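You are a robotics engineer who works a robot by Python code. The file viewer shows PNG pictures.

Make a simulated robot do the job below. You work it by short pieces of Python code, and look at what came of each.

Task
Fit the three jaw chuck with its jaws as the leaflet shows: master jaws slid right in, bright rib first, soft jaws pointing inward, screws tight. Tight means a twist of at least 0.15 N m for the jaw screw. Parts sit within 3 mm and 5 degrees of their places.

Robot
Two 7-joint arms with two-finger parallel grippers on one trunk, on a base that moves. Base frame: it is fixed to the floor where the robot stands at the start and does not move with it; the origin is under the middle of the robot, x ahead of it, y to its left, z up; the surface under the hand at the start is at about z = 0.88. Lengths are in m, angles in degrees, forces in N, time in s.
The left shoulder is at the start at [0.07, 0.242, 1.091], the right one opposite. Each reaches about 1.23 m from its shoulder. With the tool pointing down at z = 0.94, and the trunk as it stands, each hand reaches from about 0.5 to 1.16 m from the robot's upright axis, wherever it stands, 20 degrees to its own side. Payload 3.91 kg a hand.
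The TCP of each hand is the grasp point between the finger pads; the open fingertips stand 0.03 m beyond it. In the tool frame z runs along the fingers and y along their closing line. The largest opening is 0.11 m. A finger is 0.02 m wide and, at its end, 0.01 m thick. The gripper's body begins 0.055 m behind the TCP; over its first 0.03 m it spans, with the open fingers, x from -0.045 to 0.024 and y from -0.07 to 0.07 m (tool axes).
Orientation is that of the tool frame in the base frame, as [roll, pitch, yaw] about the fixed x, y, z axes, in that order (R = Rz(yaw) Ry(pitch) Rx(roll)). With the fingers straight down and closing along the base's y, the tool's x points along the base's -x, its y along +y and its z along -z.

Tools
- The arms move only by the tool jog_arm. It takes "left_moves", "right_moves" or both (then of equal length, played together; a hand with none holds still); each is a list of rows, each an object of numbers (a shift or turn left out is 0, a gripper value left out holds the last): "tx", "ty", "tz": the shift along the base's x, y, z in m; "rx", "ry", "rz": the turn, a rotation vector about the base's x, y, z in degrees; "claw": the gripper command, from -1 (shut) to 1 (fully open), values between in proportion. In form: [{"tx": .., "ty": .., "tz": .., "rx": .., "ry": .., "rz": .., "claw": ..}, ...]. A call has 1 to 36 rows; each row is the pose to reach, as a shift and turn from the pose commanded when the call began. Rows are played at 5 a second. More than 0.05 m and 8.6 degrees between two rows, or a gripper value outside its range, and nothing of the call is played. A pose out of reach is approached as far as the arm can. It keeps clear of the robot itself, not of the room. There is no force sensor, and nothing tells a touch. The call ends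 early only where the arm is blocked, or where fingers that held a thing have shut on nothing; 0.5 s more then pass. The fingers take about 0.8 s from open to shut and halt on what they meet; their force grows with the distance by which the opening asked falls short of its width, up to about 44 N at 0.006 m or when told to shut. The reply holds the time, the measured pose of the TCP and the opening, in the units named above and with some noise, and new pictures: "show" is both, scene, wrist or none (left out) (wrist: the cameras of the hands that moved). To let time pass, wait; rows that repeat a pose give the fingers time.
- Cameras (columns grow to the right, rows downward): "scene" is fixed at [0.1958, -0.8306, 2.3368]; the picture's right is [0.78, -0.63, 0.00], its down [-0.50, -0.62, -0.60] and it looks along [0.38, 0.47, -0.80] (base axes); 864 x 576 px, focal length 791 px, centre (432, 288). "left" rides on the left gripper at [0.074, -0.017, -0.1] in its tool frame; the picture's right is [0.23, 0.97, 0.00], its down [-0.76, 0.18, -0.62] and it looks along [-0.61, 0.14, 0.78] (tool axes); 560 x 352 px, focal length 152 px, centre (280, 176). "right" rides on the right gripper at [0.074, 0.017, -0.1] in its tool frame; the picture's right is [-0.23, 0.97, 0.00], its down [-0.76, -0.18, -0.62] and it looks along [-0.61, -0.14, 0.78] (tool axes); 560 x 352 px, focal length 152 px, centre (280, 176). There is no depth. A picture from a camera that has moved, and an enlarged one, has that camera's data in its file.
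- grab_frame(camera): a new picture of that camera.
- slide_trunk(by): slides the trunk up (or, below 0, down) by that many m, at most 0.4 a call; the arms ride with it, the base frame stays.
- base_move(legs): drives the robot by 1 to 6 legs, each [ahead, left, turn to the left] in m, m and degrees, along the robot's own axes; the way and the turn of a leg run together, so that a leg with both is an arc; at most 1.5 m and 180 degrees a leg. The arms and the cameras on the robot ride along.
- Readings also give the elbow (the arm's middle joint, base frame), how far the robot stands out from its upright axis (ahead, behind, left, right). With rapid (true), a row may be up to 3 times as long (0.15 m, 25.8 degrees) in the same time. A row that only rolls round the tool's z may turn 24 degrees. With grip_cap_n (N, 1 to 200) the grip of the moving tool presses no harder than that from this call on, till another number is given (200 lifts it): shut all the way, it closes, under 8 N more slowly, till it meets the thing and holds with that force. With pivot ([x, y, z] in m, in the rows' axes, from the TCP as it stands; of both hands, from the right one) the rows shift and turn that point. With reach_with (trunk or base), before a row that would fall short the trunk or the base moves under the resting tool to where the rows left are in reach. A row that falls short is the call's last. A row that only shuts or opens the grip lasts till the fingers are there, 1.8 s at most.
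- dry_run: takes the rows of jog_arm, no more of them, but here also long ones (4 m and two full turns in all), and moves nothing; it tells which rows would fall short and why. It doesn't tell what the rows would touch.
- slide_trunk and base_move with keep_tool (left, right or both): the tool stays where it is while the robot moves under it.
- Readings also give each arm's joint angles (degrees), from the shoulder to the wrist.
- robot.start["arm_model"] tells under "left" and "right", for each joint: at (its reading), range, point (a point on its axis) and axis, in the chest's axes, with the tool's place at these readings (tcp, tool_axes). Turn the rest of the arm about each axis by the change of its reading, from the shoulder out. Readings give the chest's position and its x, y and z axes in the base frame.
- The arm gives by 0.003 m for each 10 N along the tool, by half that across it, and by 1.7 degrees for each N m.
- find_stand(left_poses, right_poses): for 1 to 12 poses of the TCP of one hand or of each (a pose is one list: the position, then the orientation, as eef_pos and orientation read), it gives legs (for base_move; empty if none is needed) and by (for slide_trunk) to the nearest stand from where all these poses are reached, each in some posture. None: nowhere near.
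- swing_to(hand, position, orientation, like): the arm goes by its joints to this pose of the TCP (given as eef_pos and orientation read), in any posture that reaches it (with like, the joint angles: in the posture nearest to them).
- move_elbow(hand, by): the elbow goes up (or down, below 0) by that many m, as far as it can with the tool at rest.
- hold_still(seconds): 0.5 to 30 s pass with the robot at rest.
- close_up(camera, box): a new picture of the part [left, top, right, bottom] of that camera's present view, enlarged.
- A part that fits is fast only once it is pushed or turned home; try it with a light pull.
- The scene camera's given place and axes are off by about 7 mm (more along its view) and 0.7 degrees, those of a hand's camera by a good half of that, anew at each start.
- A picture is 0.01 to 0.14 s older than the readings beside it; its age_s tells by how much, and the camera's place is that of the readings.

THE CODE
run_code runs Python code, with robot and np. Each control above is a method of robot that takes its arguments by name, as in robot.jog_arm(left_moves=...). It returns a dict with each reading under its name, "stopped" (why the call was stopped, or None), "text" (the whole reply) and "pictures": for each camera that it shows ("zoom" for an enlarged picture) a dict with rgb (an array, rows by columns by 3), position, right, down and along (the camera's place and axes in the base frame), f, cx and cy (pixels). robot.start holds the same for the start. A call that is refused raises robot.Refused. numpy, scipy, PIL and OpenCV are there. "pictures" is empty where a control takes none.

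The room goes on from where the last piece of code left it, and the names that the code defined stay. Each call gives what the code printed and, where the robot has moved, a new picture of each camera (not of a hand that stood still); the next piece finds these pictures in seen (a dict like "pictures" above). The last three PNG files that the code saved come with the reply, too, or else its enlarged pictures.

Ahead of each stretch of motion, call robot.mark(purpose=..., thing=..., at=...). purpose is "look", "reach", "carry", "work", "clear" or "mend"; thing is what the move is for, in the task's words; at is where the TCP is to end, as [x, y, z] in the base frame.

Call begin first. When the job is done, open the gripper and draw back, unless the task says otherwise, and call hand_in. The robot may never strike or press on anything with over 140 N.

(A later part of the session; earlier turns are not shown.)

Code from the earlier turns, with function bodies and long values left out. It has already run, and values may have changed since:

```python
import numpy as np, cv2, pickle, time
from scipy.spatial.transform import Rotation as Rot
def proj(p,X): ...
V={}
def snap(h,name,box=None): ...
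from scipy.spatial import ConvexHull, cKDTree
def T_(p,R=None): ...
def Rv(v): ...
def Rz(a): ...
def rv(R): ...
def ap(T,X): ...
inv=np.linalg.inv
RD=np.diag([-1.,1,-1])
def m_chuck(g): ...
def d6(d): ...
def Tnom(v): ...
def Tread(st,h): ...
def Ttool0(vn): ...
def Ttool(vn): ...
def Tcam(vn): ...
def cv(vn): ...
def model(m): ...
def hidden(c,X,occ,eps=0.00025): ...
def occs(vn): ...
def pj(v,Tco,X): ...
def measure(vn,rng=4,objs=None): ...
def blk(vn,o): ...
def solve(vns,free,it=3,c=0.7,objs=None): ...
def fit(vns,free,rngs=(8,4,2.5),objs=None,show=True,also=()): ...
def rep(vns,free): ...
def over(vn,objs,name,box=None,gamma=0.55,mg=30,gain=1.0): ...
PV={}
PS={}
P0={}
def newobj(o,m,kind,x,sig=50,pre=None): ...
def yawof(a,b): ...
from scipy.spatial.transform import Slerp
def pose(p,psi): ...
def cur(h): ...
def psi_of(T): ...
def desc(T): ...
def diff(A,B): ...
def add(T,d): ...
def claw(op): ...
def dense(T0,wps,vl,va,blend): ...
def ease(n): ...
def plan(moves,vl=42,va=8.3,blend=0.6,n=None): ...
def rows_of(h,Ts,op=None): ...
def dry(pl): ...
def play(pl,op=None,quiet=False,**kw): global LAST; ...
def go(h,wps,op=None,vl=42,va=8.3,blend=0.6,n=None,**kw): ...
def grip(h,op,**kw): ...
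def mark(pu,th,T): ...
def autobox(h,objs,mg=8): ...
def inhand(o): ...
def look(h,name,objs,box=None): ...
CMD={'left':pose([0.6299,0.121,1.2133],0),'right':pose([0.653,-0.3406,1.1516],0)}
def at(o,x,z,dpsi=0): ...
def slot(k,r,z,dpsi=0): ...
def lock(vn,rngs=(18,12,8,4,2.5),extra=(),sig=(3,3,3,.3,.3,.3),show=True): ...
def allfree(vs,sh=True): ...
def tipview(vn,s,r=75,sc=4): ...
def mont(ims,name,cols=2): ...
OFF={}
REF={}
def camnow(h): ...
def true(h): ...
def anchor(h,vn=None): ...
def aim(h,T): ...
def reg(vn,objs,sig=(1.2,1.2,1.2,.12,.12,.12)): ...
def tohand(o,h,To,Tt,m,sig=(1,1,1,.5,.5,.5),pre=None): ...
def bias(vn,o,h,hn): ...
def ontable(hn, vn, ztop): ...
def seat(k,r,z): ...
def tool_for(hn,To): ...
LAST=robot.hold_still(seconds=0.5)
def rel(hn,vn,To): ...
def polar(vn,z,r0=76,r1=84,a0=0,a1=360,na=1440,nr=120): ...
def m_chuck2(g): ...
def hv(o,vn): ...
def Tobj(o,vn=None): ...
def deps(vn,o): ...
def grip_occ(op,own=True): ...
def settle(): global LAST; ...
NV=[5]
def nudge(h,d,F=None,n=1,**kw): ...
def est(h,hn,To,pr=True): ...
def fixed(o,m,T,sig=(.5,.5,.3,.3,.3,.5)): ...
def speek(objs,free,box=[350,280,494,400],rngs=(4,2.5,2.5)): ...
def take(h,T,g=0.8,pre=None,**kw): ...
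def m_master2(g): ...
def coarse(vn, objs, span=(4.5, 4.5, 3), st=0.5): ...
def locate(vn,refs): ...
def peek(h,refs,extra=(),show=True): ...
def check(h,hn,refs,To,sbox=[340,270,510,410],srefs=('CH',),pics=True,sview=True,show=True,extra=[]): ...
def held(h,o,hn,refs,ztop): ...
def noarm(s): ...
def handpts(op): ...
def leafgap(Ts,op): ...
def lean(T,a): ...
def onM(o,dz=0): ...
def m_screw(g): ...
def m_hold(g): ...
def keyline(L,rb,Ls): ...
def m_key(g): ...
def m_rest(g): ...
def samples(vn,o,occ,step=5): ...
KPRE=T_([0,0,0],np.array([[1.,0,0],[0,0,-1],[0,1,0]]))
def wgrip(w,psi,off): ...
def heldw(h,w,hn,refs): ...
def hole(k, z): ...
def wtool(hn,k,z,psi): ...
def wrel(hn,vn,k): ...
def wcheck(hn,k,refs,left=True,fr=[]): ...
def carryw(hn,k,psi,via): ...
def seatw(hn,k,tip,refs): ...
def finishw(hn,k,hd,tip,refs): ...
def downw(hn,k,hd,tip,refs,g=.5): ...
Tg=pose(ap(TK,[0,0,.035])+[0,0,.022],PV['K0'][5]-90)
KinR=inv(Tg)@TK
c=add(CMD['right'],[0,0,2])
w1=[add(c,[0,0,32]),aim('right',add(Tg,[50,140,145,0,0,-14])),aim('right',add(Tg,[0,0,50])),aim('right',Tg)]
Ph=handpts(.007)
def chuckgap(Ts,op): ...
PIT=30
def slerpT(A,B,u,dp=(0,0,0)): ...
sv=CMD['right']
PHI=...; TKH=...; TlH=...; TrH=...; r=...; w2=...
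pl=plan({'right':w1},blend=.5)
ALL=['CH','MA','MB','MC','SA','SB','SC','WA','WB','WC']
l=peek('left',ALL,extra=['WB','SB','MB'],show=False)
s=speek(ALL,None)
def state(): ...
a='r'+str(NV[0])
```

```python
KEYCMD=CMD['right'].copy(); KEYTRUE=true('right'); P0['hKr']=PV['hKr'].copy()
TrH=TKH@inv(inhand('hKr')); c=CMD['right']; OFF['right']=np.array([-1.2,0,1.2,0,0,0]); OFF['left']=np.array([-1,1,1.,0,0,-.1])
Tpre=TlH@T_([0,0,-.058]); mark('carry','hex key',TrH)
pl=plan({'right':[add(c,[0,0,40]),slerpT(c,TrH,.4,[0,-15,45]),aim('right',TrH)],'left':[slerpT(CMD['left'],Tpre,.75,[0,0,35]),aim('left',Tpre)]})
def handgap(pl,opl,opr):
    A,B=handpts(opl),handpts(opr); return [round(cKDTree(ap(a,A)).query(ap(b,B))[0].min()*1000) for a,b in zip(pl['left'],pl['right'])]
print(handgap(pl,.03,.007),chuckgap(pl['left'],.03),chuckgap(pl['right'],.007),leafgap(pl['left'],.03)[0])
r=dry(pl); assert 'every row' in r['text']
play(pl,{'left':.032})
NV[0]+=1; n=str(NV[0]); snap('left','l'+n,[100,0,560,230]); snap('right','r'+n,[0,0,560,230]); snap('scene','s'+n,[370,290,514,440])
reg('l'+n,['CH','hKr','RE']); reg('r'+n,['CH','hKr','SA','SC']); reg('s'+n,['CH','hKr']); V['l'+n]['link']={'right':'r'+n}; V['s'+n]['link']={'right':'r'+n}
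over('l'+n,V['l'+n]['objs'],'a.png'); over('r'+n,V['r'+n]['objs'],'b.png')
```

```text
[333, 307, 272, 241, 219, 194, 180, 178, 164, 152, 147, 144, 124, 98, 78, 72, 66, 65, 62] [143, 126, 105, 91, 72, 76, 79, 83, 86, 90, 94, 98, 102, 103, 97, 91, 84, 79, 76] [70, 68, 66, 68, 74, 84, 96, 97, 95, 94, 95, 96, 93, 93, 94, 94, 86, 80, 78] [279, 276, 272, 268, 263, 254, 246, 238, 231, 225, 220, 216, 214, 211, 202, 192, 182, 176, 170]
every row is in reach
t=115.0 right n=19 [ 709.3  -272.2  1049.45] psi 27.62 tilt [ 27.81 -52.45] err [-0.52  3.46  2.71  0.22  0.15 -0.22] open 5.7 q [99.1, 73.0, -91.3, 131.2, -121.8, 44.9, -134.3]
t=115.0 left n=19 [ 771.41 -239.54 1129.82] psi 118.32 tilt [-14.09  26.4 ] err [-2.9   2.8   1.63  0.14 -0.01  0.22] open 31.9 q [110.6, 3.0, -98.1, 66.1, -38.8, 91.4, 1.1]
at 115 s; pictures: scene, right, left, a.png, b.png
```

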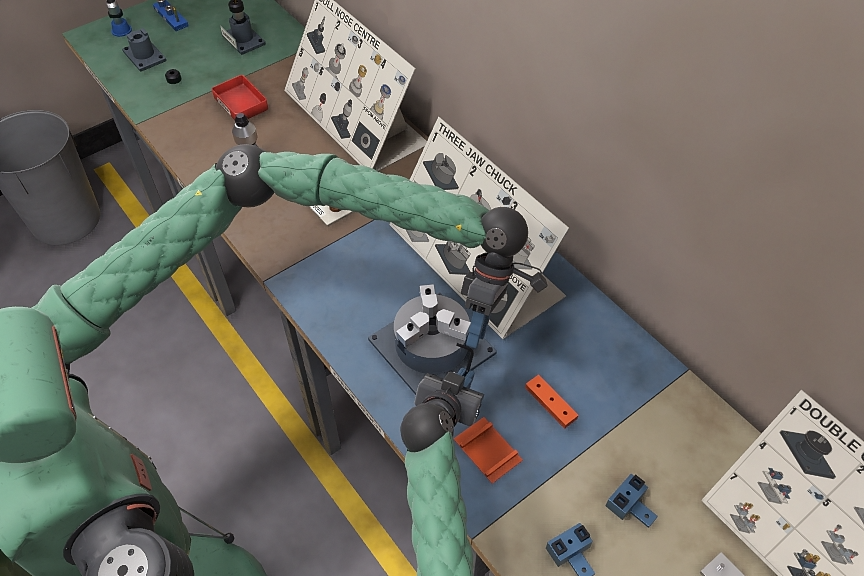

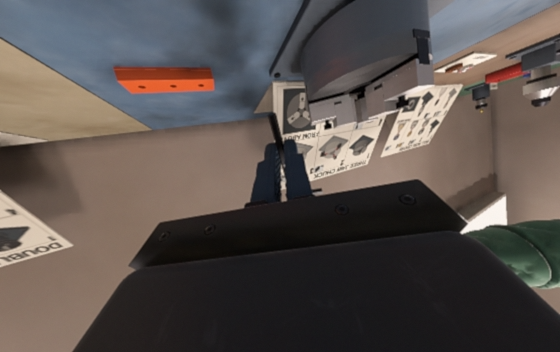

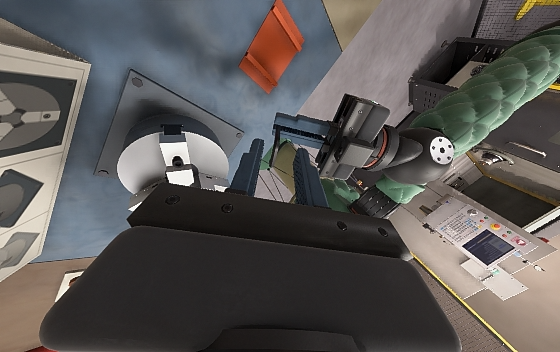

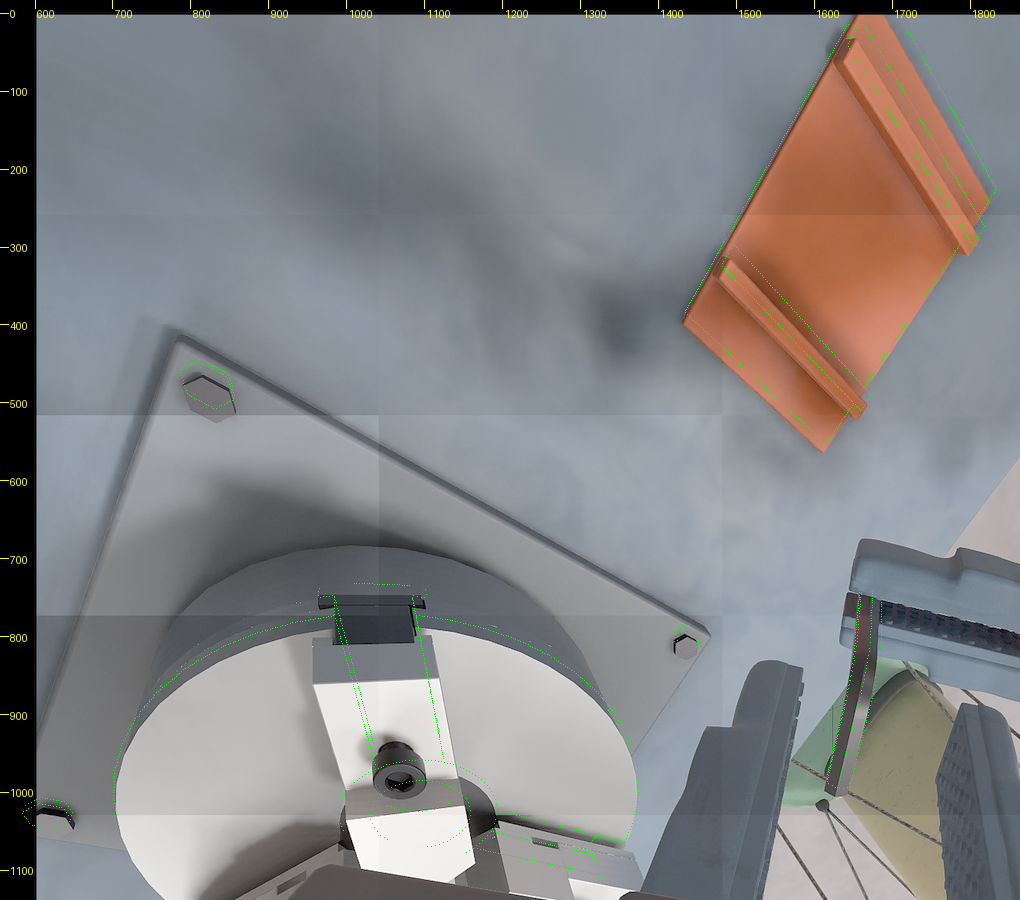

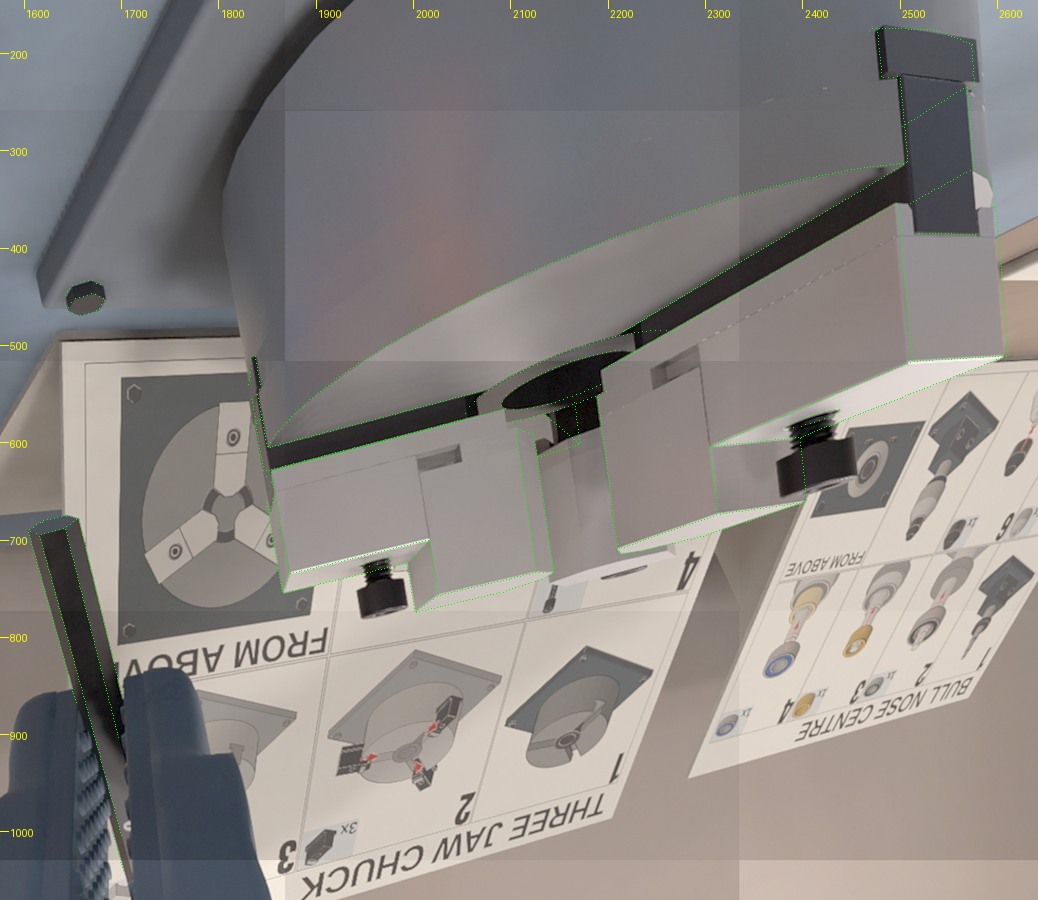

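```python
def both(hn,lrefs,rrefs,sview=True,new=True,show=True):
    if new:
        NV[0]+=1; n=str(NV[0]); look('left','l'+n,lrefs+[hn]); look('right','r'+n,rrefs+[hn])
        if sview: look('scene','s'+n,['CH',hn],[370,290,514,440])
    n=str(NV[0]); l,r,s='l'+n,'r'+n,'s'+n; vv=[l,r]+([s] if sview else [])
    for v in vv: V[v]['link']={'left':l,'right':r}
    V[l]['objs']=lrefs; V[r]['objs']=rrefs; locate(l,lrefs); locate(r,rrefs); V[l]['objs']=lrefs+[hn]; V[r]['objs']=rrefs+[hn]
    fit(vv,['v_'+l,'v_'+r,hn],(8,4,2.5,2.5),show=show); anchor('left',l); anchor('right',r); return vv
PS['hKr']=np.array([.5,.3,.5,2,3,1])
l,r,s=both('hKr',['CH','RE','MC','SC','WC'],['CH','MA','MC','SA','SC','HO','WA','WC'],new=False)
def keyinleft(hn,v):
    T=T_([0,0,0],RD)@inv(true('left'))@Tobj(hn,v); print('key in left hand: tip',np.round(T[:3,3]*1000,2),'rot',np.round(rv(T[:3,:3]),2)); return T
keyinleft('hKr',r); over(l,['hKr'],'a.png',mg=50); over(s,['hKr'],'b.png',mg=50)
```

```text
v_l75 [ 1.9  -2.87  0.55 -0.17 -0.06 -0.2 ] +- [0.09 0.08 0.04 0.02 0.02 0.01]
v_r75 [ 0.43 -1.68 -0.85  0.04 -0.05  0.1 ] +- [0.05 0.05 0.04 0.01 0.02 0.01]
hKr [-36.15  -0.05 -23.5   -0.14  -0.08  89.77] +- [0.05 0.03 0.15 0.11 0.15 0.05]
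l75 {'CH': (267, 0.1), 'RE': (205, 0.18), 'MC': (55, 0.17), 'SC': (135, 0.58), 'WC': (52, 0.44), 'hKr': (82, 0.14)}
r75 {'CH': (328, 0.18), 'MA': (110, 1.31), 'MC': (61, 0.35), 'SA': (268, 0.42), 'SC': (227, 0.34), 'HO': (136, 0.47), 'WA': (55, 0.51), 'WC': (36, 0.56), 'hKr': (165, 0.11)}
s75 {'CH': (336, 0.15), 'hKr': (93, 0.07)}
anchor left [ 772.82 -241.45 1130.19] psi 118.12 tilt [-14.17  26.38] off [-1.49  0.89  2.   -0.03 -0.08  0.02]
anchor right [ 709.83 -274.07 1048.85] psi 27.71 tilt [ 27.93 -52.45] off [ 0.01  1.59  2.11  0.26  0.1  -0.12]
key in left hand: tip [   1.13   -2.25 -142.29] rot [ 0.49 -0.5   0.13]
at 115 s; pictures: a.png, b.png
```

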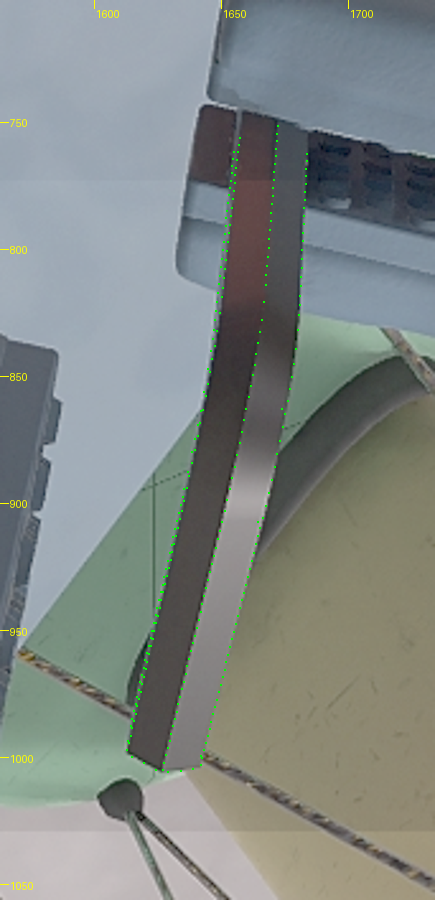

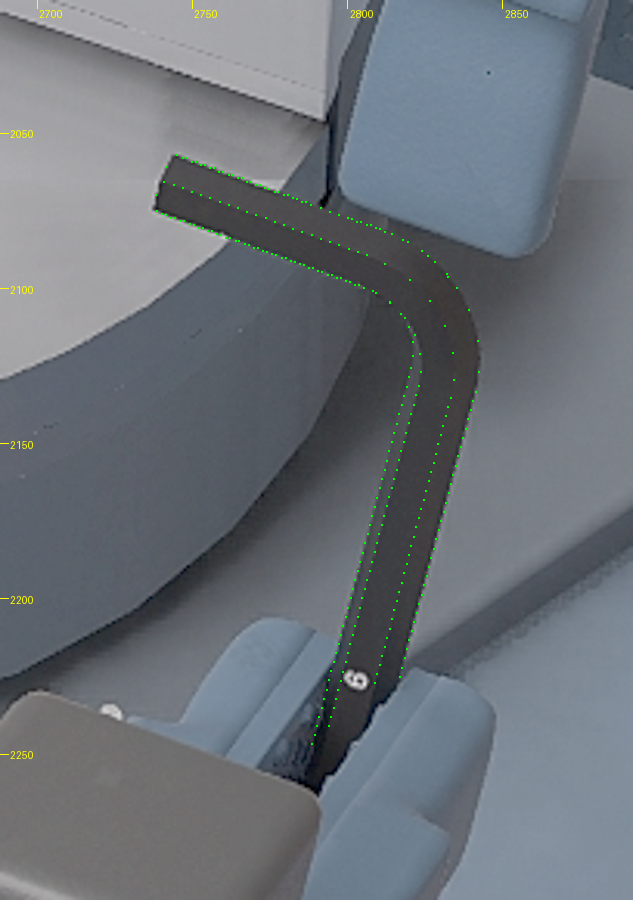

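```python
Tt=Tobj('hKr',r)@T_([0,0,.0854],RD); mark('reach','hex key',Tt)
pl=plan({'left':[aim('left',Tt)]},n=4); pl['left'].insert(-1,aim('left',Tt@T_([0,0,-.003]))); print(handgap({'left':pl['left'],'right':[CMD['right']]*5},.032,.007))
r_=dry(pl); assert 'every row' in r_['text']
play(pl); P0['hKr']=PV['hKr'].copy()
l,r,s=both('hKr',['CH','RE','MC'],['CH','MC','SA','SC','HO'])
keyinleft('hKr',r); over(l,['hKr'],'a.png',mg=50); over(s,['hKr'],'b.png',mg=50)
```

```text
[55, 36, 17, 11, 8]
every row is in reach
t=116.4 left n=5 [ 748.95 -251.97 1078.41] psi 118.00 tilt [-13.56  27.05] err [-2.42  2.23  1.01  0.34 -0.09  0.04] open 31.9 q [109.0, 3.3, -100.1, 70.8, -39.1, 86.8, 2.1]
v_l76 [ 1.41 -1.56  0.12 -0.29  0.02 -0.21] +- [0.07 0.05 0.04 0.01 0.02 0.01]
v_r76 [ 0.3  -1.58 -0.78  0.03 -0.05  0.08] +- [0.05 0.06 0.04 0.01 0.02 0.02]
hKr [-36.14  -0.05 -23.57  -0.2   -0.03  89.77] +- [0.05 0.02 0.11 0.08 0.17 0.07]
l76 {'CH': (325, 0.12), 'RE': (148, 0.21), 'MC': (92, 0.56), 'hKr': (116, 0.14)}
r76 {'CH': (329, 0.18), 'MC': (60, 0.3), 'SA': (272, 0.48), 'SC': (229, 0.36), 'HO': (136, 0.49), 'hKr': (165, 0.12)}
s76 {'CH': (296, 0.13), 'hKr': (12, 0.13)}
anchor left [ 750.02 -252.8  1078.54] psi 117.79 tilt [-13.74  27.13] off [-1.36  1.4   1.14  0.05 -0.07 -0.17]
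anchor right [ 709.97 -274.12 1048.82] psi 27.58 tilt [ 27.83 -52.45] off [ 0.14  1.53  2.08  0.25  0.15 -0.21]
key in left hand: tip [ -0.72   0.66 -84.83] rot [0.02 0.1  0.01]
at 116 s; pictures: scene, left, a.png, b.png
```

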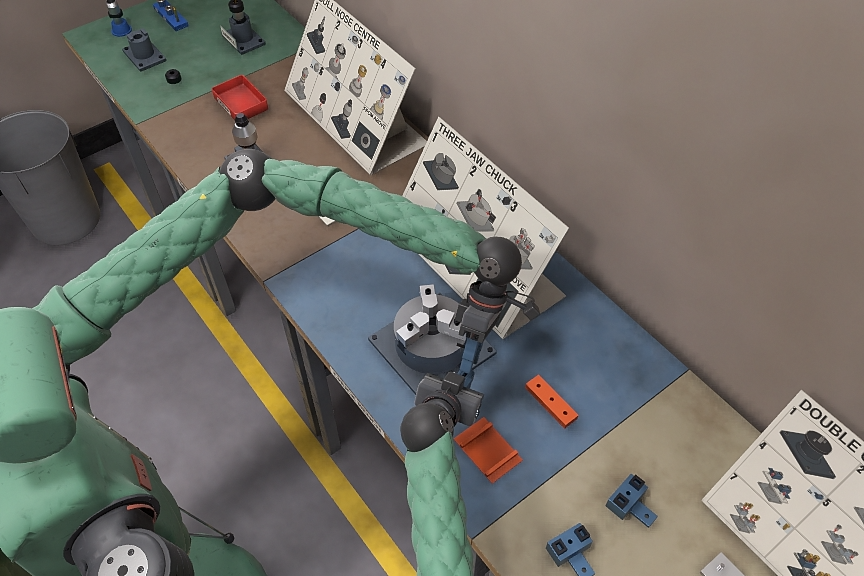

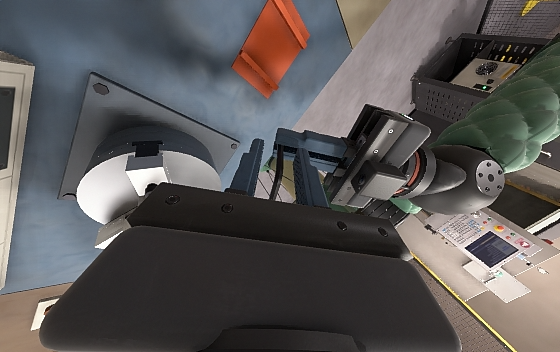

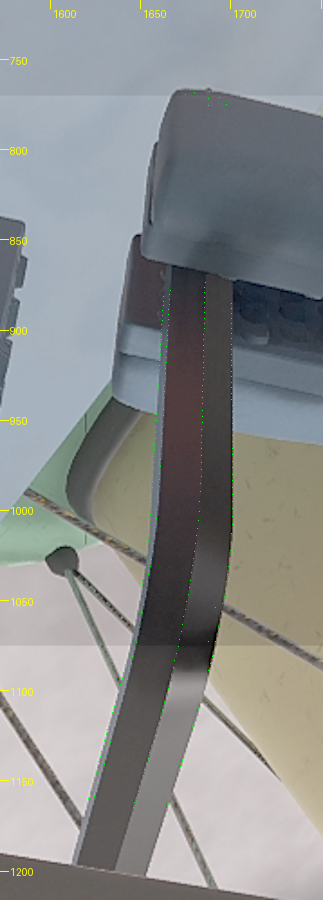

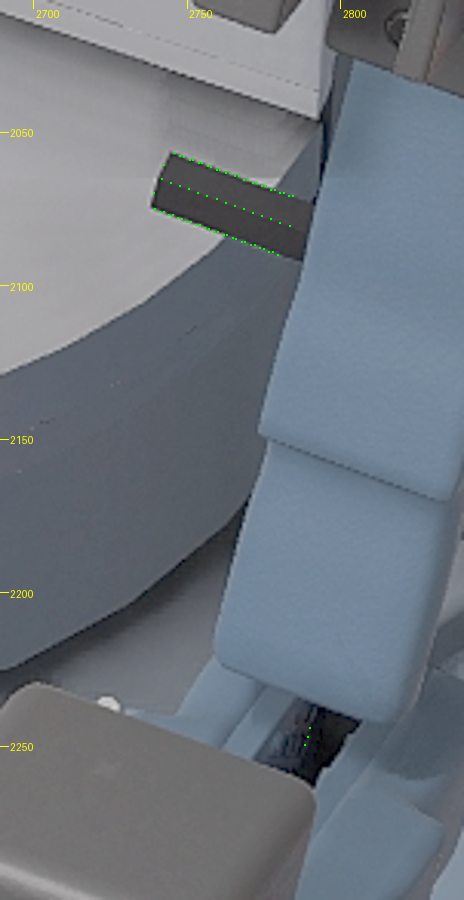

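```python
Fh=true('left')[:3,:3]@RD; c=add(CMD['left'],Fh@[-.4,.4,0])
play({'left':[c]},{'left':.016})
l,r=both('hKr',['CH','RE','MC'],['CH','MC','SA','SC','HO'],sview=False,show=False); T=keyinleft('hKr',r)
if abs(T[0,3])<.0005:
    grip('left',0)
    l,r=both('hKr',['CH','RE','MC'],['CH','MC','SA','SC','HO'],sview=False,show=False); T=keyinleft('hKr',r)
over(l,['hKr'],'a.png',mg=50)
```

```text
t=116.9 left n=1 [ 749.42 -253.07 1078.4 ] psi 117.96 tilt [-13.67  27.28] err [-1.84  1.64  0.8   0.21  0.13  0.  ] open 15.7 q [109.0, 3.1, -100.1, 70.5, -39.1, 87.0, 2.1]
anchor left [ 750.41 -253.68 1078.89] psi 117.77 tilt [-13.68  27.21] off [-0.85  1.03  1.29  0.11  0.01 -0.19]
anchor right [ 710.04 -274.08 1048.67] psi 27.57 tilt [ 27.82 -52.45] off [ 0.22  1.58  1.93  0.25  0.16 -0.22]
key in left hand: tip [  0.12   0.2  -85.18] rot [-0.01  0.17 -0.05]
t=117.5 left n=1 [ 749.35 -253.03 1078.03] psi 117.96 tilt [-13.68  27.39] err [-1.91  1.69  0.43  0.2   0.23 -0.  ] open 5.3 q [109.0, 3.1, -100.1, 70.5, -39.0, 87.0, 2.1]
anchor left [ 750.35 -253.79 1078.49] psi 117.76 tilt [-13.68  27.32] off [-0.91  0.93  0.89  0.1   0.11 -0.2 ]
anchor right [ 710.05 -274.09 1048.3 ] psi 27.50 tilt [ 27.84 -52.45] off [ 0.22  1.57  1.57  0.3   0.18 -0.2 ]
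key in left hand: tip [  0.15   0.14 -85.1 ] rot [0.1  0.15 0.03]
at 118 s; pictures: scene, left, a.png
```

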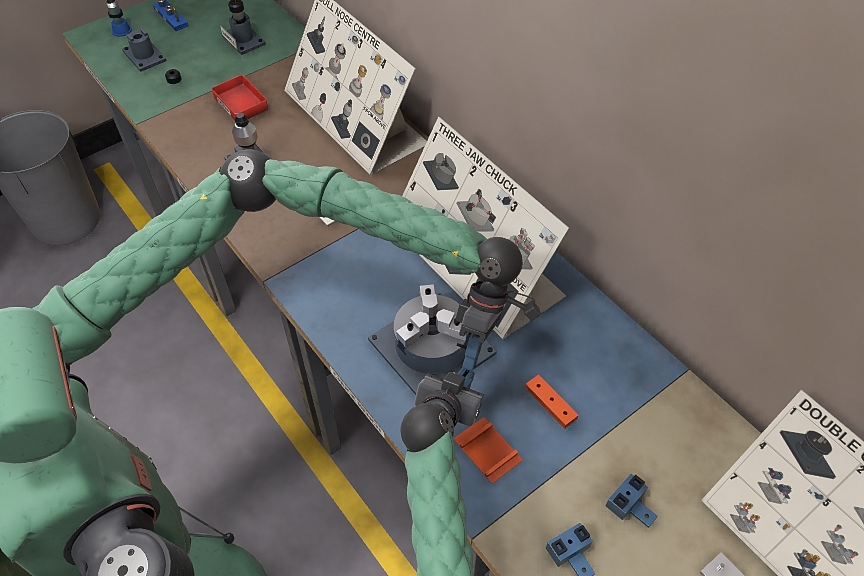

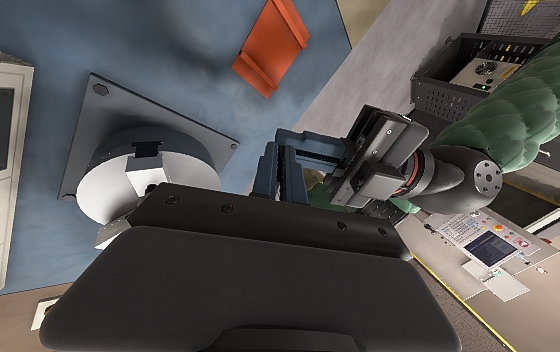

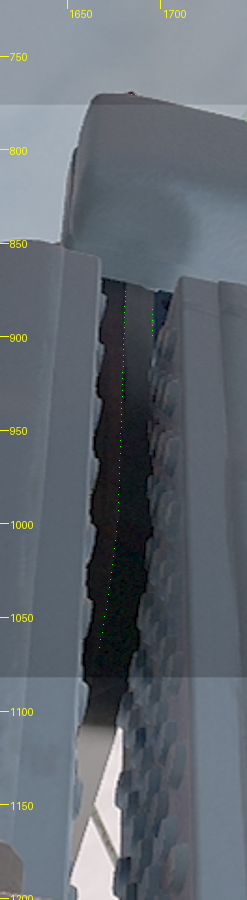

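```python
tohand('hK','left',Tobj('hKr',r),true('left'),'key',sig=(.2,.2,.3,.2,.2,.3)); HAND_R=CMD['right'].copy(); HAND_L=CMD['left'].copy()
mark('clear','hex key',CMD['right']@T_([0,0,-.035])); grip('right',.03)
def ktool(k,z,psi):
    T=pose([0,0,0],psi); T[:3,3]=Tobj('W'+k)[:3,3]+[0,0,z/1000]-(T@inhand('hK'))[:3,3]; return T
OFF['left']=np.array([-.8,1,1.5,0,0,-.15]); T=ktool('C',8,238.6); c=CMD['left']; mark('carry','hex key',T)
pl=plan({'left':[add(c,[14,10,14]),aim('left',add(T,[0,-2,16,0,0,-4])),aim('left',T)]}); n=len(pl['left']); pl['left'].insert(-1,aim('left',add(T,[0,0,3])))
pr=plan({'right':[CMD['right']@T_([0,0,-.035])]},n=3)['right']; pl['left']=[c]+pl['left']; pl['right']=pr+[pr[-1]]*(n-1)
print(handgap(pl,.006,.03)); print(np.round([(t@inhand('hK'))[:3,3]*1000 for t in pl['left']]).tolist())
r_=dry(pl); assert 'every row' in r_['text']
play(pl)
def kcheck(k,side=True,scene=False,show=False,pic='a.png',fr=()):
    NV[0]+=1; n=str(NV[0]); l,r,s='l'+n,'r'+n,'s'+n; w='W'+k; oth=['S'+j for j in 'ABC' if j!=k]; vv=[l]
    look('left',l,['CH','SA','SB','SC',w,'hK']); locate(l,['CH']+oth)
    if side:
        look('right',r,['CH','SA','SB','SC',w,'hK']); V[r]['link']={'left':l}; locate(r,['CH']+oth); vv.append(r)
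    if scene:
        look('scene',s,['CH','SA','SB','SC',w,'hK'],[360,270,504,366]); V[s]['link']={'left':l}; vv.append(s)
    for v in vv: V[v]['occ']=['MA','MB','MC']+['W'+j for j in 'ABC' if j!=k]
    for o,sg in((w,[.8,.8,.5,.3,.3,.5]),('S'+k,[.8,.8,.1,.2,.2,1])): P0[o]=PV[o].copy(); P0[o][3:5]=0; PS[o]=np.array(sg)
    fit(vv,['v_'+v for v in vv if v[0]!='s']+[w,'S'+k,'hK']+list(fr),(7,4,2.5,2.5),show=show); anchor('left',l)
    if side: REF['right']=r
    Tk=Tobj('hK',l); d=(Tk[:3,3]-Tobj(w)[:3,3])*1000; da=(np.degrees(np.arctan2(Tk[1,0],Tk[0,0]))-PV[w][5]+30)%60-30
    print('tip-socket',np.round(d,2),'hex diff',round(da,1),'| screw in seat',np.round((inv(seat('ACB'.index(k),55,33.6))@Tobj(w))[:3,3]*1000,2),'jaw yaw',round(PV['S'+k][5],2),'| key',np.round(PV['hK'],2))
    ims=[]
    for v in vv:
        u=proj(cv(v),Tobj(w)[:3,3]); q=75 if v[0]!='s' else 50; ims.append(over(v,[w,'S'+k,'hK'],None,box=np.r_[u-q,u+q],gain=1.3).resize((560,560)))
    if pic: mont(ims,pic,cols=len(ims))
    return d
d=kcheck('C',scene=True,show=True)
```

```text
t=118.1 right n=1 [ 709.93 -272.81 1049.16] psi 27.31 tilt [ 27.74 -52.42] err [ 0.11  2.85  2.43  0.33  0.28 -0.28] open 29.3 q [99.2, 73.0, -91.3, 131.2, -121.5, 45.0, -134.3]
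[9, 25, 40, 45, 50, 56, 62, 69, 76, 83, 90, 98, 106, 115, 123, 131, 138, 141, 140, 140]
[[713.0, -274.0, 1004.0], [722.0, -268.0, 1013.0], [730.0, -261.0, 1019.0], [736.0, -256.0, 1020.0], [742.0, -251.0, 1020.0], [748.0, -245.0, 1021.0], [754.0, -239.0, 1022.0], [760.0, -232.0, 1023.0], [766.0, -225.0, 1023.0], [772.0, -217.0, 1024.0], [778.0, -209.0, 1025.0], [783.0, -201.0, 1026.0], [788.0, -192.0, 1027.0], [793.0, -182.0, 1028.0], [798.0, -173.0, 1030.0], [802.0, -163.0, 1031.0], [805.0, -153.0, 1033.0], [807.0, -147.0, 1028.0], [807.0, -145.0, 1021.0], [807.0, -145.0, 1018.0]]
every row is in reach
t=122.5 left n=20 [ 804.47 -142.33 1102.83] psi -121.10 tilt [-0.01  0.12] err [-2.81  2.12 -0.19 -0.01  0.12  0.15] open 5.3 q [131.2, 3.1, -127.0, 79.9, -41.0, 72.0, 113.4]
t=122.5 right n=20 [ 681.2  -288.35 1067.43] psi 27.34 tilt [ 27.7  -52.44] err [-2.06  1.5   2.87  0.29  0.25 -0.32] open 29.3 q [100.5, 76.5, -90.0, 133.5, -117.8, 46.0, -136.8]
v_l79 [ 0.93 -1.34  0.42  0.07 -0.03 -0.17] +- [0.04 0.04 0.04 0.02 0.02 0.01]
v_r79 [ 1.19 -1.79 -0.98  0.05 -0.03  0.02] +- [0.13 0.1  0.1  0.03 0.02 0.04]
WC [ 806.56 -143.54 1011.43    0.03    0.02   -1.4 ] +- [0.06 0.06 0.08 0.27 0.27 0.5 ]
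SC [ 806.65 -143.38  996.94   -0.07    0.    119.08] +- [0.03 0.02 0.03 0.06 0.06 0.06]
hK [  0.07  -0.05 -85.06   0.01   0.16   0.14] +- [0.08 0.04 0.15 0.05 0.11 0.18]
l79 {'CH': (440, 0.08), 'SA': (236, 0.23), 'SB': (163, 0.21), 'SC': (219, 0.2), 'WC': (50, 0.41), 'hK': (67, 0.12)}
r79 {'CH': (278, 0.24), 'SA': (259, 0.38), 'SB': (79, 0.18), 'SC': (213, 0.18), 'WC': (41, 0.59), 'hK': (103, 0.17)}
s79 {'CH': (234, 0.09), 'SA': (180, 0.17), 'SB': (128, 0.17), 'SC': (186, 0.18), 'WC': (27, 0.32), 'hK': (50, 0.1)}
anchor left [ 805.37 -143.9  1102.68] psi -121.26 tilt [0.06 0.08] off [-1.91  0.54 -0.34  0.06  0.08 -0.01]
tip-socket [-1.39 -0.31  6.19] hex diff 0.3 | screw in seat [ 0.07 -0.44 14.45] jaw yaw 119.08 | key [  0.07  -0.05 -85.06   0.01   0.16   0.14]
at 123 s; pictures: scene, right, left, a.png
```

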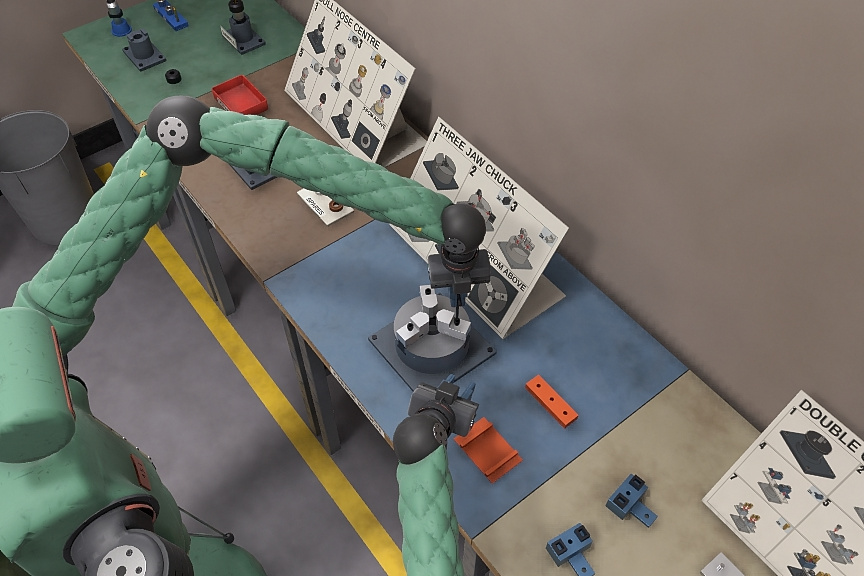

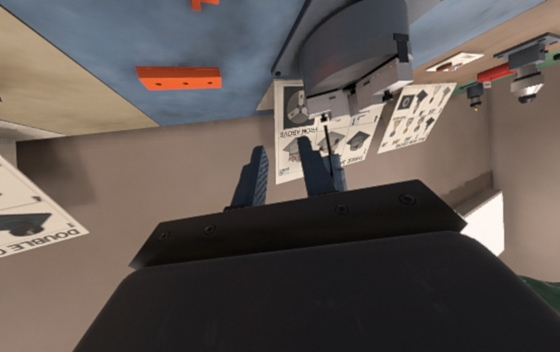

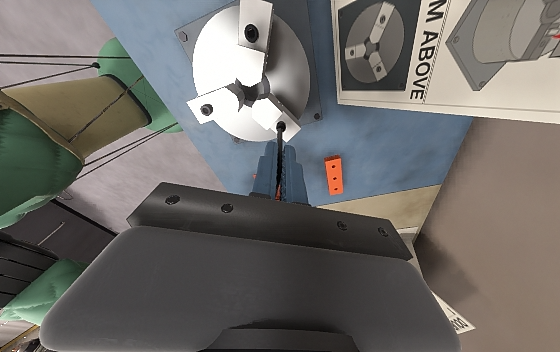

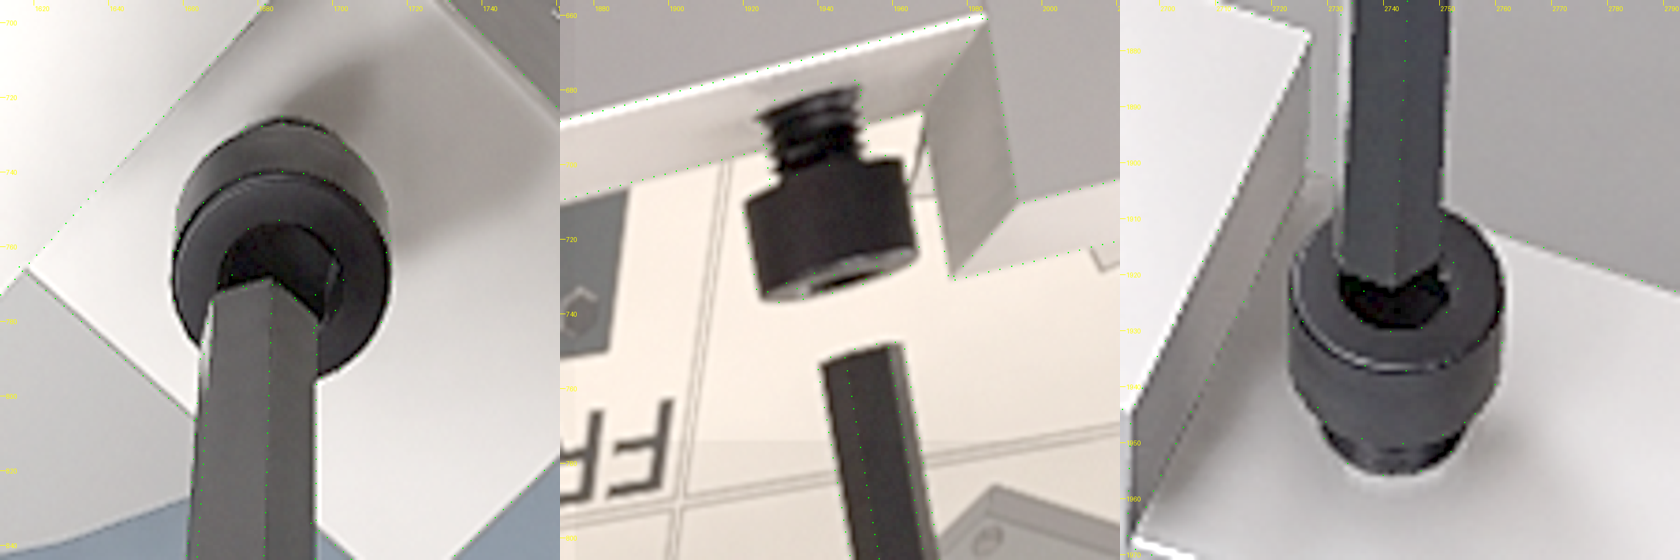

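```python
print(LAST['left_elbow'],LAST.get("left joints allow a turn about the tool's z of"))
P0['hK']=PV['hK'].copy(); PS['hK']=np.array([.1,.05,.1,.05,.1,.2])
mark('work','jaw screw',ktool('C',-4,238.6))
c=CMD['left']; play({'left':[add(c,[-.5*d[0],-.5*d[1],-2.5]),add(c,[-.65*d[0],-.65*d[1],-(d[2]-1.2)])]})
d=kcheck('C',scene=True)
```

```text
[0.4957, 0.2417, 1.4258] [300.0, -70.0]
t=123.2 left n=2 [ 806.   -142.37 1099.14] psi -121.12 tilt [-0.    0.17] err [-2.18  1.88  1.11 -0.    0.17  0.13] open 5.3 q [130.9, 3.1, -127.1, 79.8, -41.1, 71.8, 113.3]
anchor left [ 806.75 -143.77 1098.76] psi -121.32 tilt [0.04 0.13] off [-1.43  0.47  0.74  0.04  0.13 -0.07]
tip-socket [-0.11 -0.21  2.28] hex diff 0.2 | screw in seat [ 0.06 -0.44 14.43] jaw yaw 119.07 | key [  0.1   -0.07 -85.06   0.01   0.17   0.16]
at 123 s; pictures: scene, left, a.png
```

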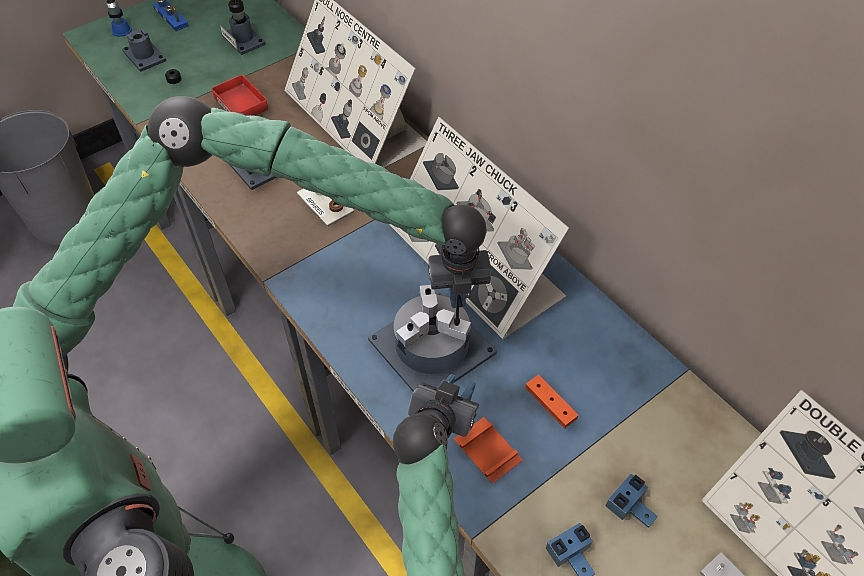

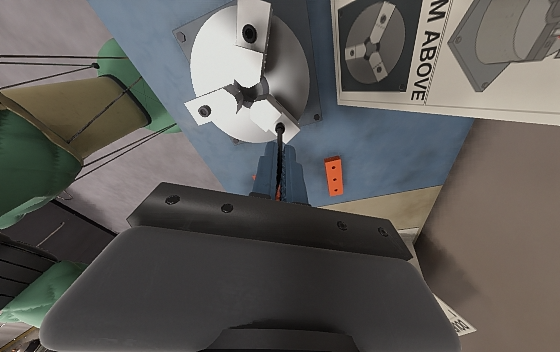

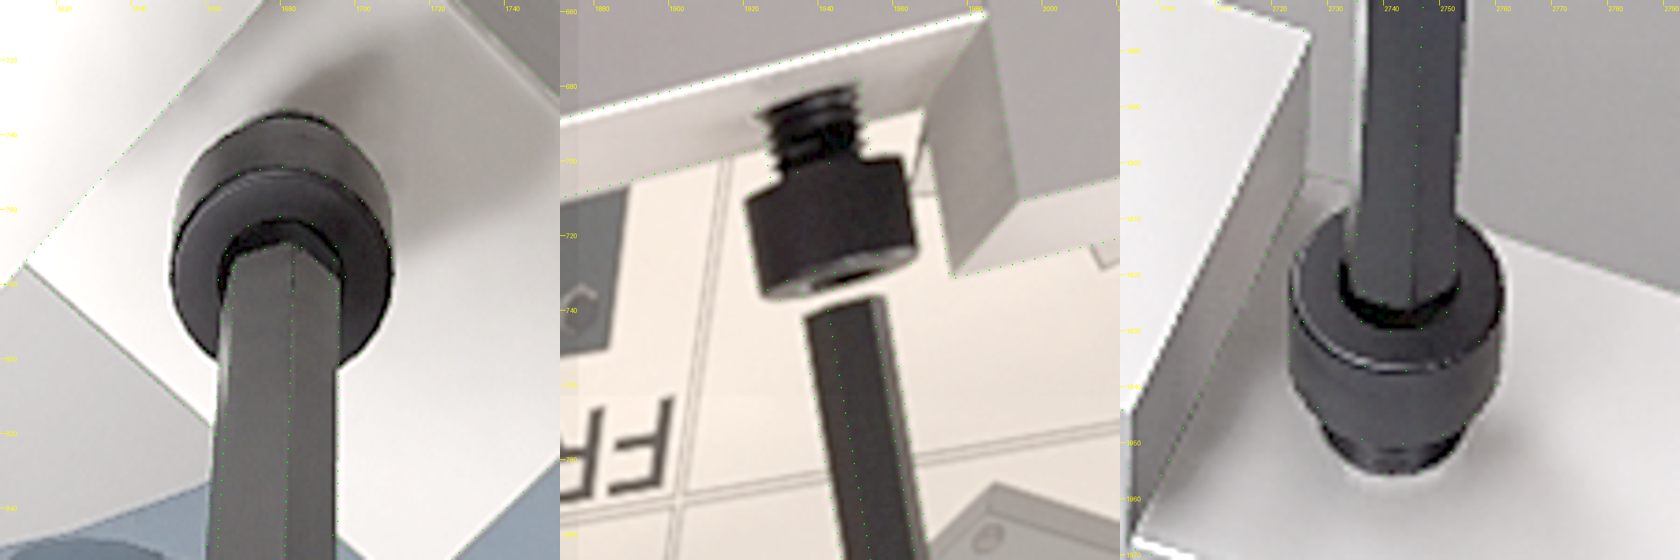

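```python
c=CMD['left']; e=-.4*d[:2]; play({'left':[add(c,[*e,-z]) for z in(2,4.5,d[2]+4.5+1.2)]})
d=kcheck('C',scene=True)
```

```text
t=124.2 left n=3 [ 805.67 -142.14 1091.77] psi -121.13 tilt [-0.25  0.03] err [-2.56  2.02  1.73 -0.25  0.03  0.12] open 5.3 q [130.6, 3.2, -127.3, 80.3, -41.4, 71.0, 113.6]
anchor left [ 806.54 -143.28 1091.72] psi -121.32 tilt [-0.09 -0.01] off [-1.69  0.88  1.68 -0.09 -0.01 -0.07]
tip-socket [-0.03  0.07 -4.76] hex diff 0.2 | screw in seat [ 0.12 -0.43 14.43] jaw yaw 119.03 | key [  0.05  -0.05 -85.07   0.     0.17   0.14]
at 124 s; pictures: scene, left, a.png
```

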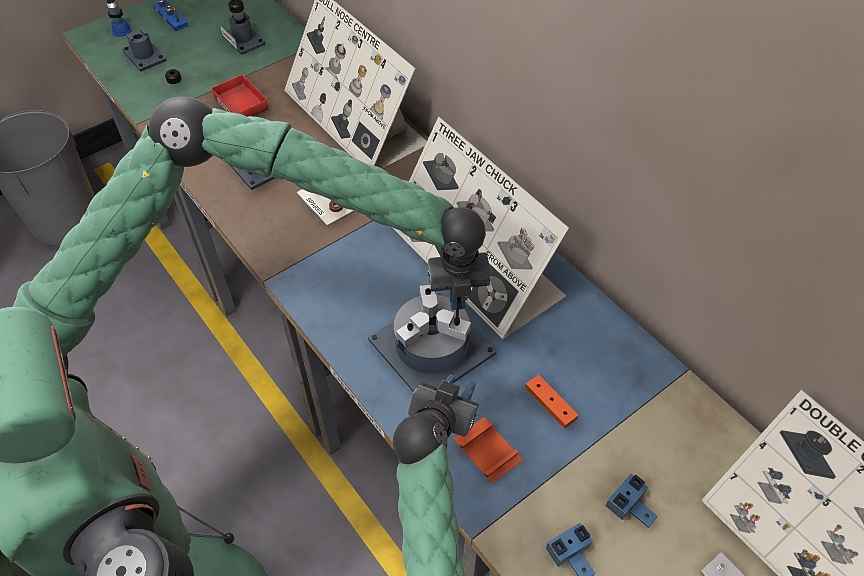

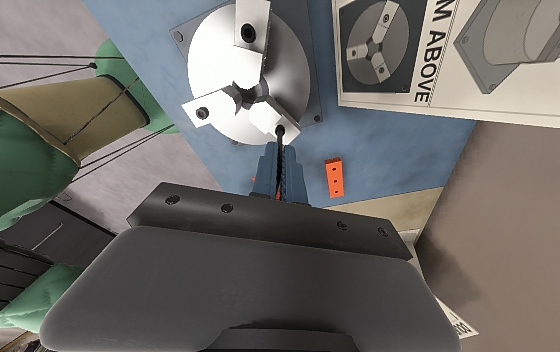

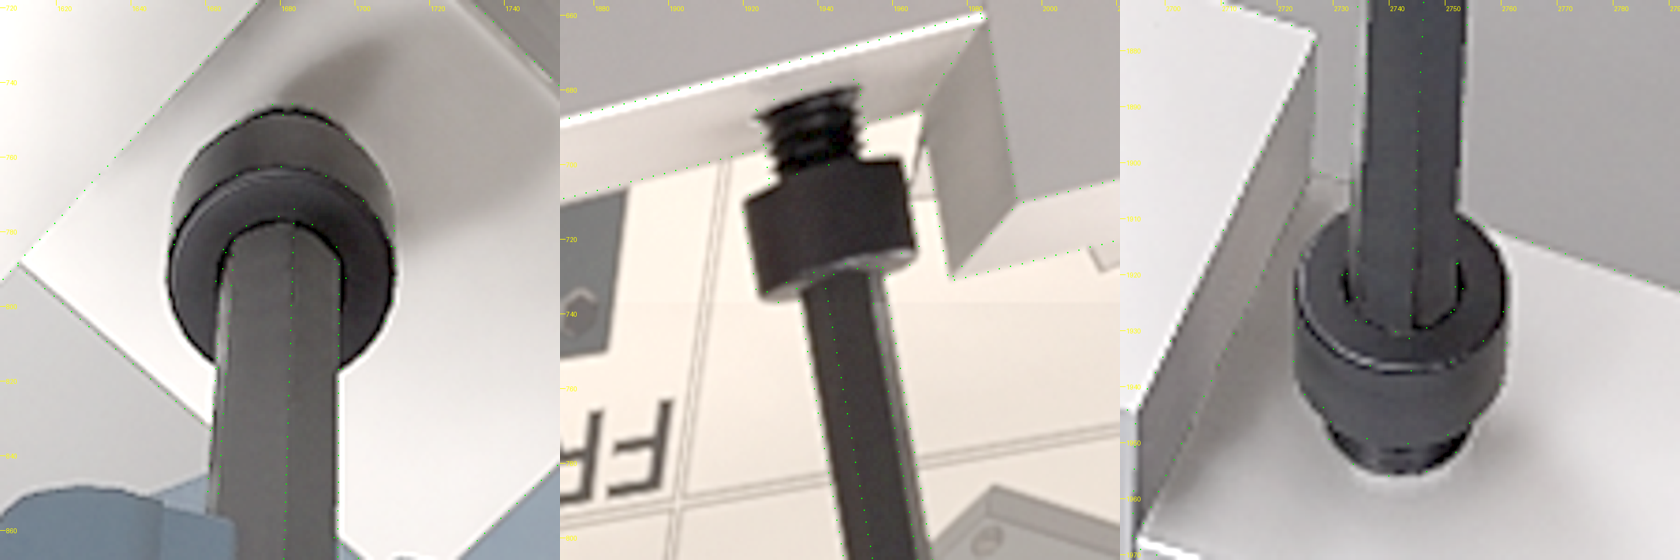

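```python
def rollrows(c,a,dz=0,step=23.5,dxy=(0,0)):
    n=int(np.ceil(abs(a)/step+1.0)) if abs(a)>step else 1
    w=np.ones(n); 
    if n>2: w[0]=w[-1]=.5
    return [add(c,[dxy[0]*u,dxy[1]*u,dz*u,0,0,a*u]) for u in np.cumsum(w)/w.sum()]
c=CMD['left']; dry({'left':rollrows(c,-300,-1)})
play({'left':rollrows(c,-150,-.8)})
PV['WC'][5]-=150-3; PV['WC'][2]-=.5
d=kcheck('C',scene=True); print(LAST['left_elbow'])
```

```text
every row is in reach
t=126.4 left n=8 [ 805.74 -142.89 1091.53] psi 88.69 tilt [ 0.08 -0.16] err [-2.49  1.26  2.29  0.08 -0.16 -0.06] open 5.3 q [115.6, 10.3, -104.2, 80.2, -64.0, 85.5, -25.5]
anchor left [ 806.57 -144.18 1091.28] psi 88.58 tilt [0.1  0.08] off [-1.66 -0.02  2.04  0.1   0.08 -0.17]
tip-socket [-0.01  0.02 -4.7 ] hex diff -2.9 | screw in seat [-0.29 -0.17 13.93] jaw yaw 118.73 | key [  0.06  -0.02 -85.06   0.     0.16   0.08]
[0.5581, 0.3049, 1.3125]
at 126 s; pictures: scene, left, a.png
```

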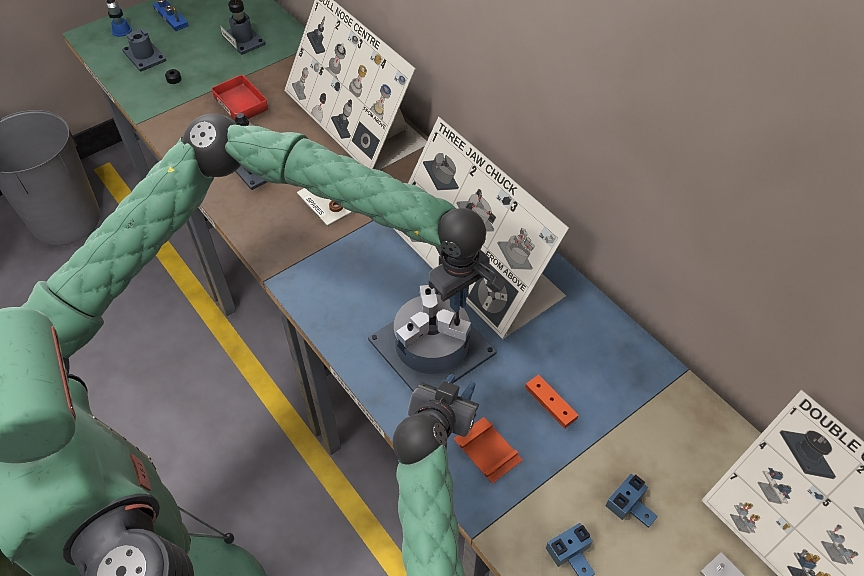

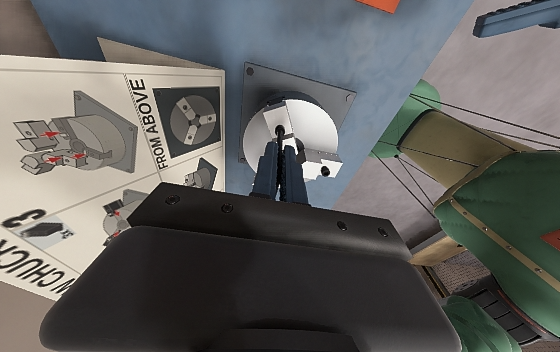

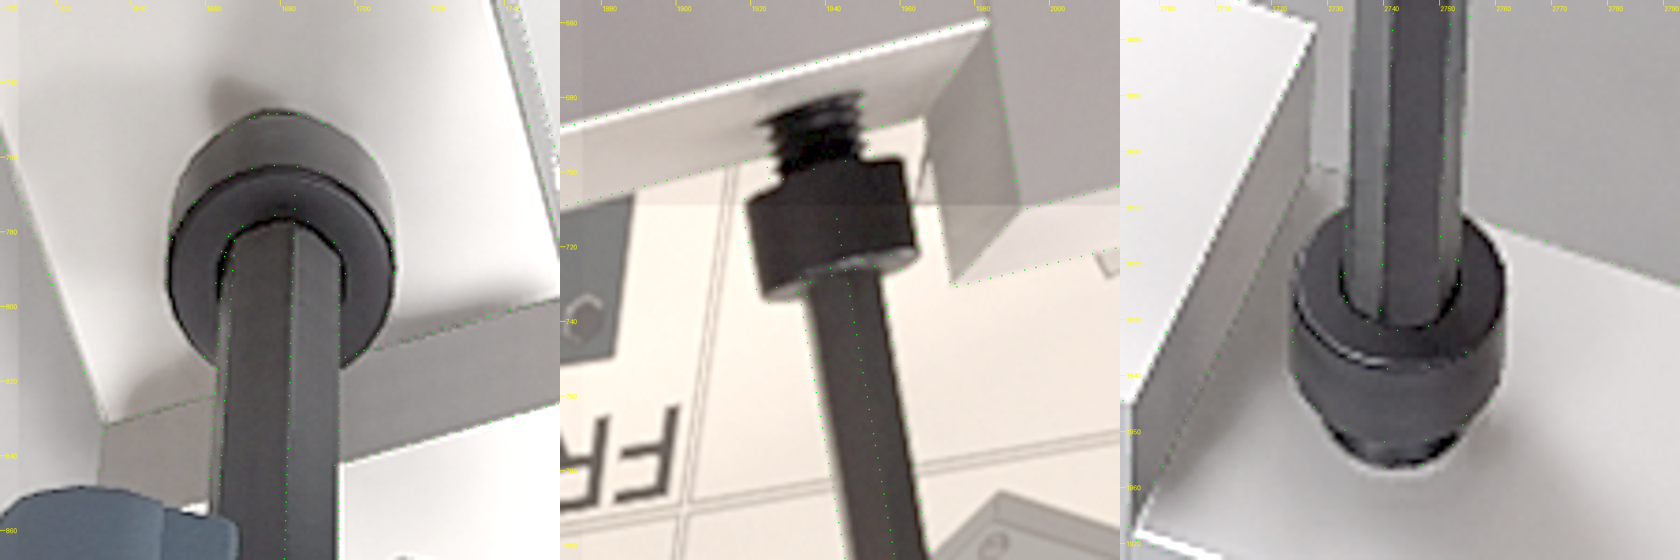

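```python
c=CMD['left']; play({'left':rollrows(c,-151.6,-.3)})
PV['WC'][5]-=151.6; PV['WC'][2]-=.53
d=kcheck('C',scene=True,pic='b.png'); print(LAST['left_elbow'])
# lift, roll back, come down to just above the socket
c=CMD['left']; up=add(c,[0,0,9]); rows=[add(c,[0,0,4.5]),up,up]+rollrows(up,303)
rows.append(add(rows[-1],[0,0,-1.5]))
play({'left':rows}); d=kcheck('C',scene=True); print(LAST['left_elbow'])
```

```text
t=129.6 left n=8 [ 806.78 -144.05 1090.89] psi -62.55 tilt [-0.1 -0.1] err [-1.44  0.11  1.95 -0.1  -0.1   0.3 ] open 5.3 q [95.4, 10.3, -75.0, 80.3, -87.5, 105.9, -171.5]
anchor left [ 806.28 -144.12 1090.77] psi -62.76 tilt [-0.03 -0.09] off [-1.94  0.04  1.83 -0.03 -0.09  0.09]
tip-socket [ 0.02  0.1  -4.7 ] hex diff -2.5 | screw in seat [-0.55  0.08 13.45] jaw yaw 118.56 | key [  0.06  -0.03 -85.05   0.     0.18   0.19]
[0.6065, 0.3021, 1.1483]
t=130.0 left n=18 [ 806.62 -143.14 1090.66] psi -62.47 tilt [-0.18  0.19] err [-1.6   1.01 -5.78 -0.07  0.27 57.38] open 5.3 q [95.4, 10.2, -75.1, 80.2, -87.5, 106.1, -171.5]
anchor left [ 806.78 -144.02 1090.73] psi -62.72 tilt [-0.07  0.2 ] off [-1.44  0.14 -5.71  0.03  0.22 57.13]
tip-socket [ 0.02  0.09 -4.68] hex diff -2.4 | screw in seat [-0.55  0.03 13.4 ] jaw yaw 118.6 | key [  0.07  -0.06 -85.03   0.01   0.19   0.25]
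[0.6065, 0.3021, 1.1483]
at 130 s; pictures: scene, left, b.png, a.png
```

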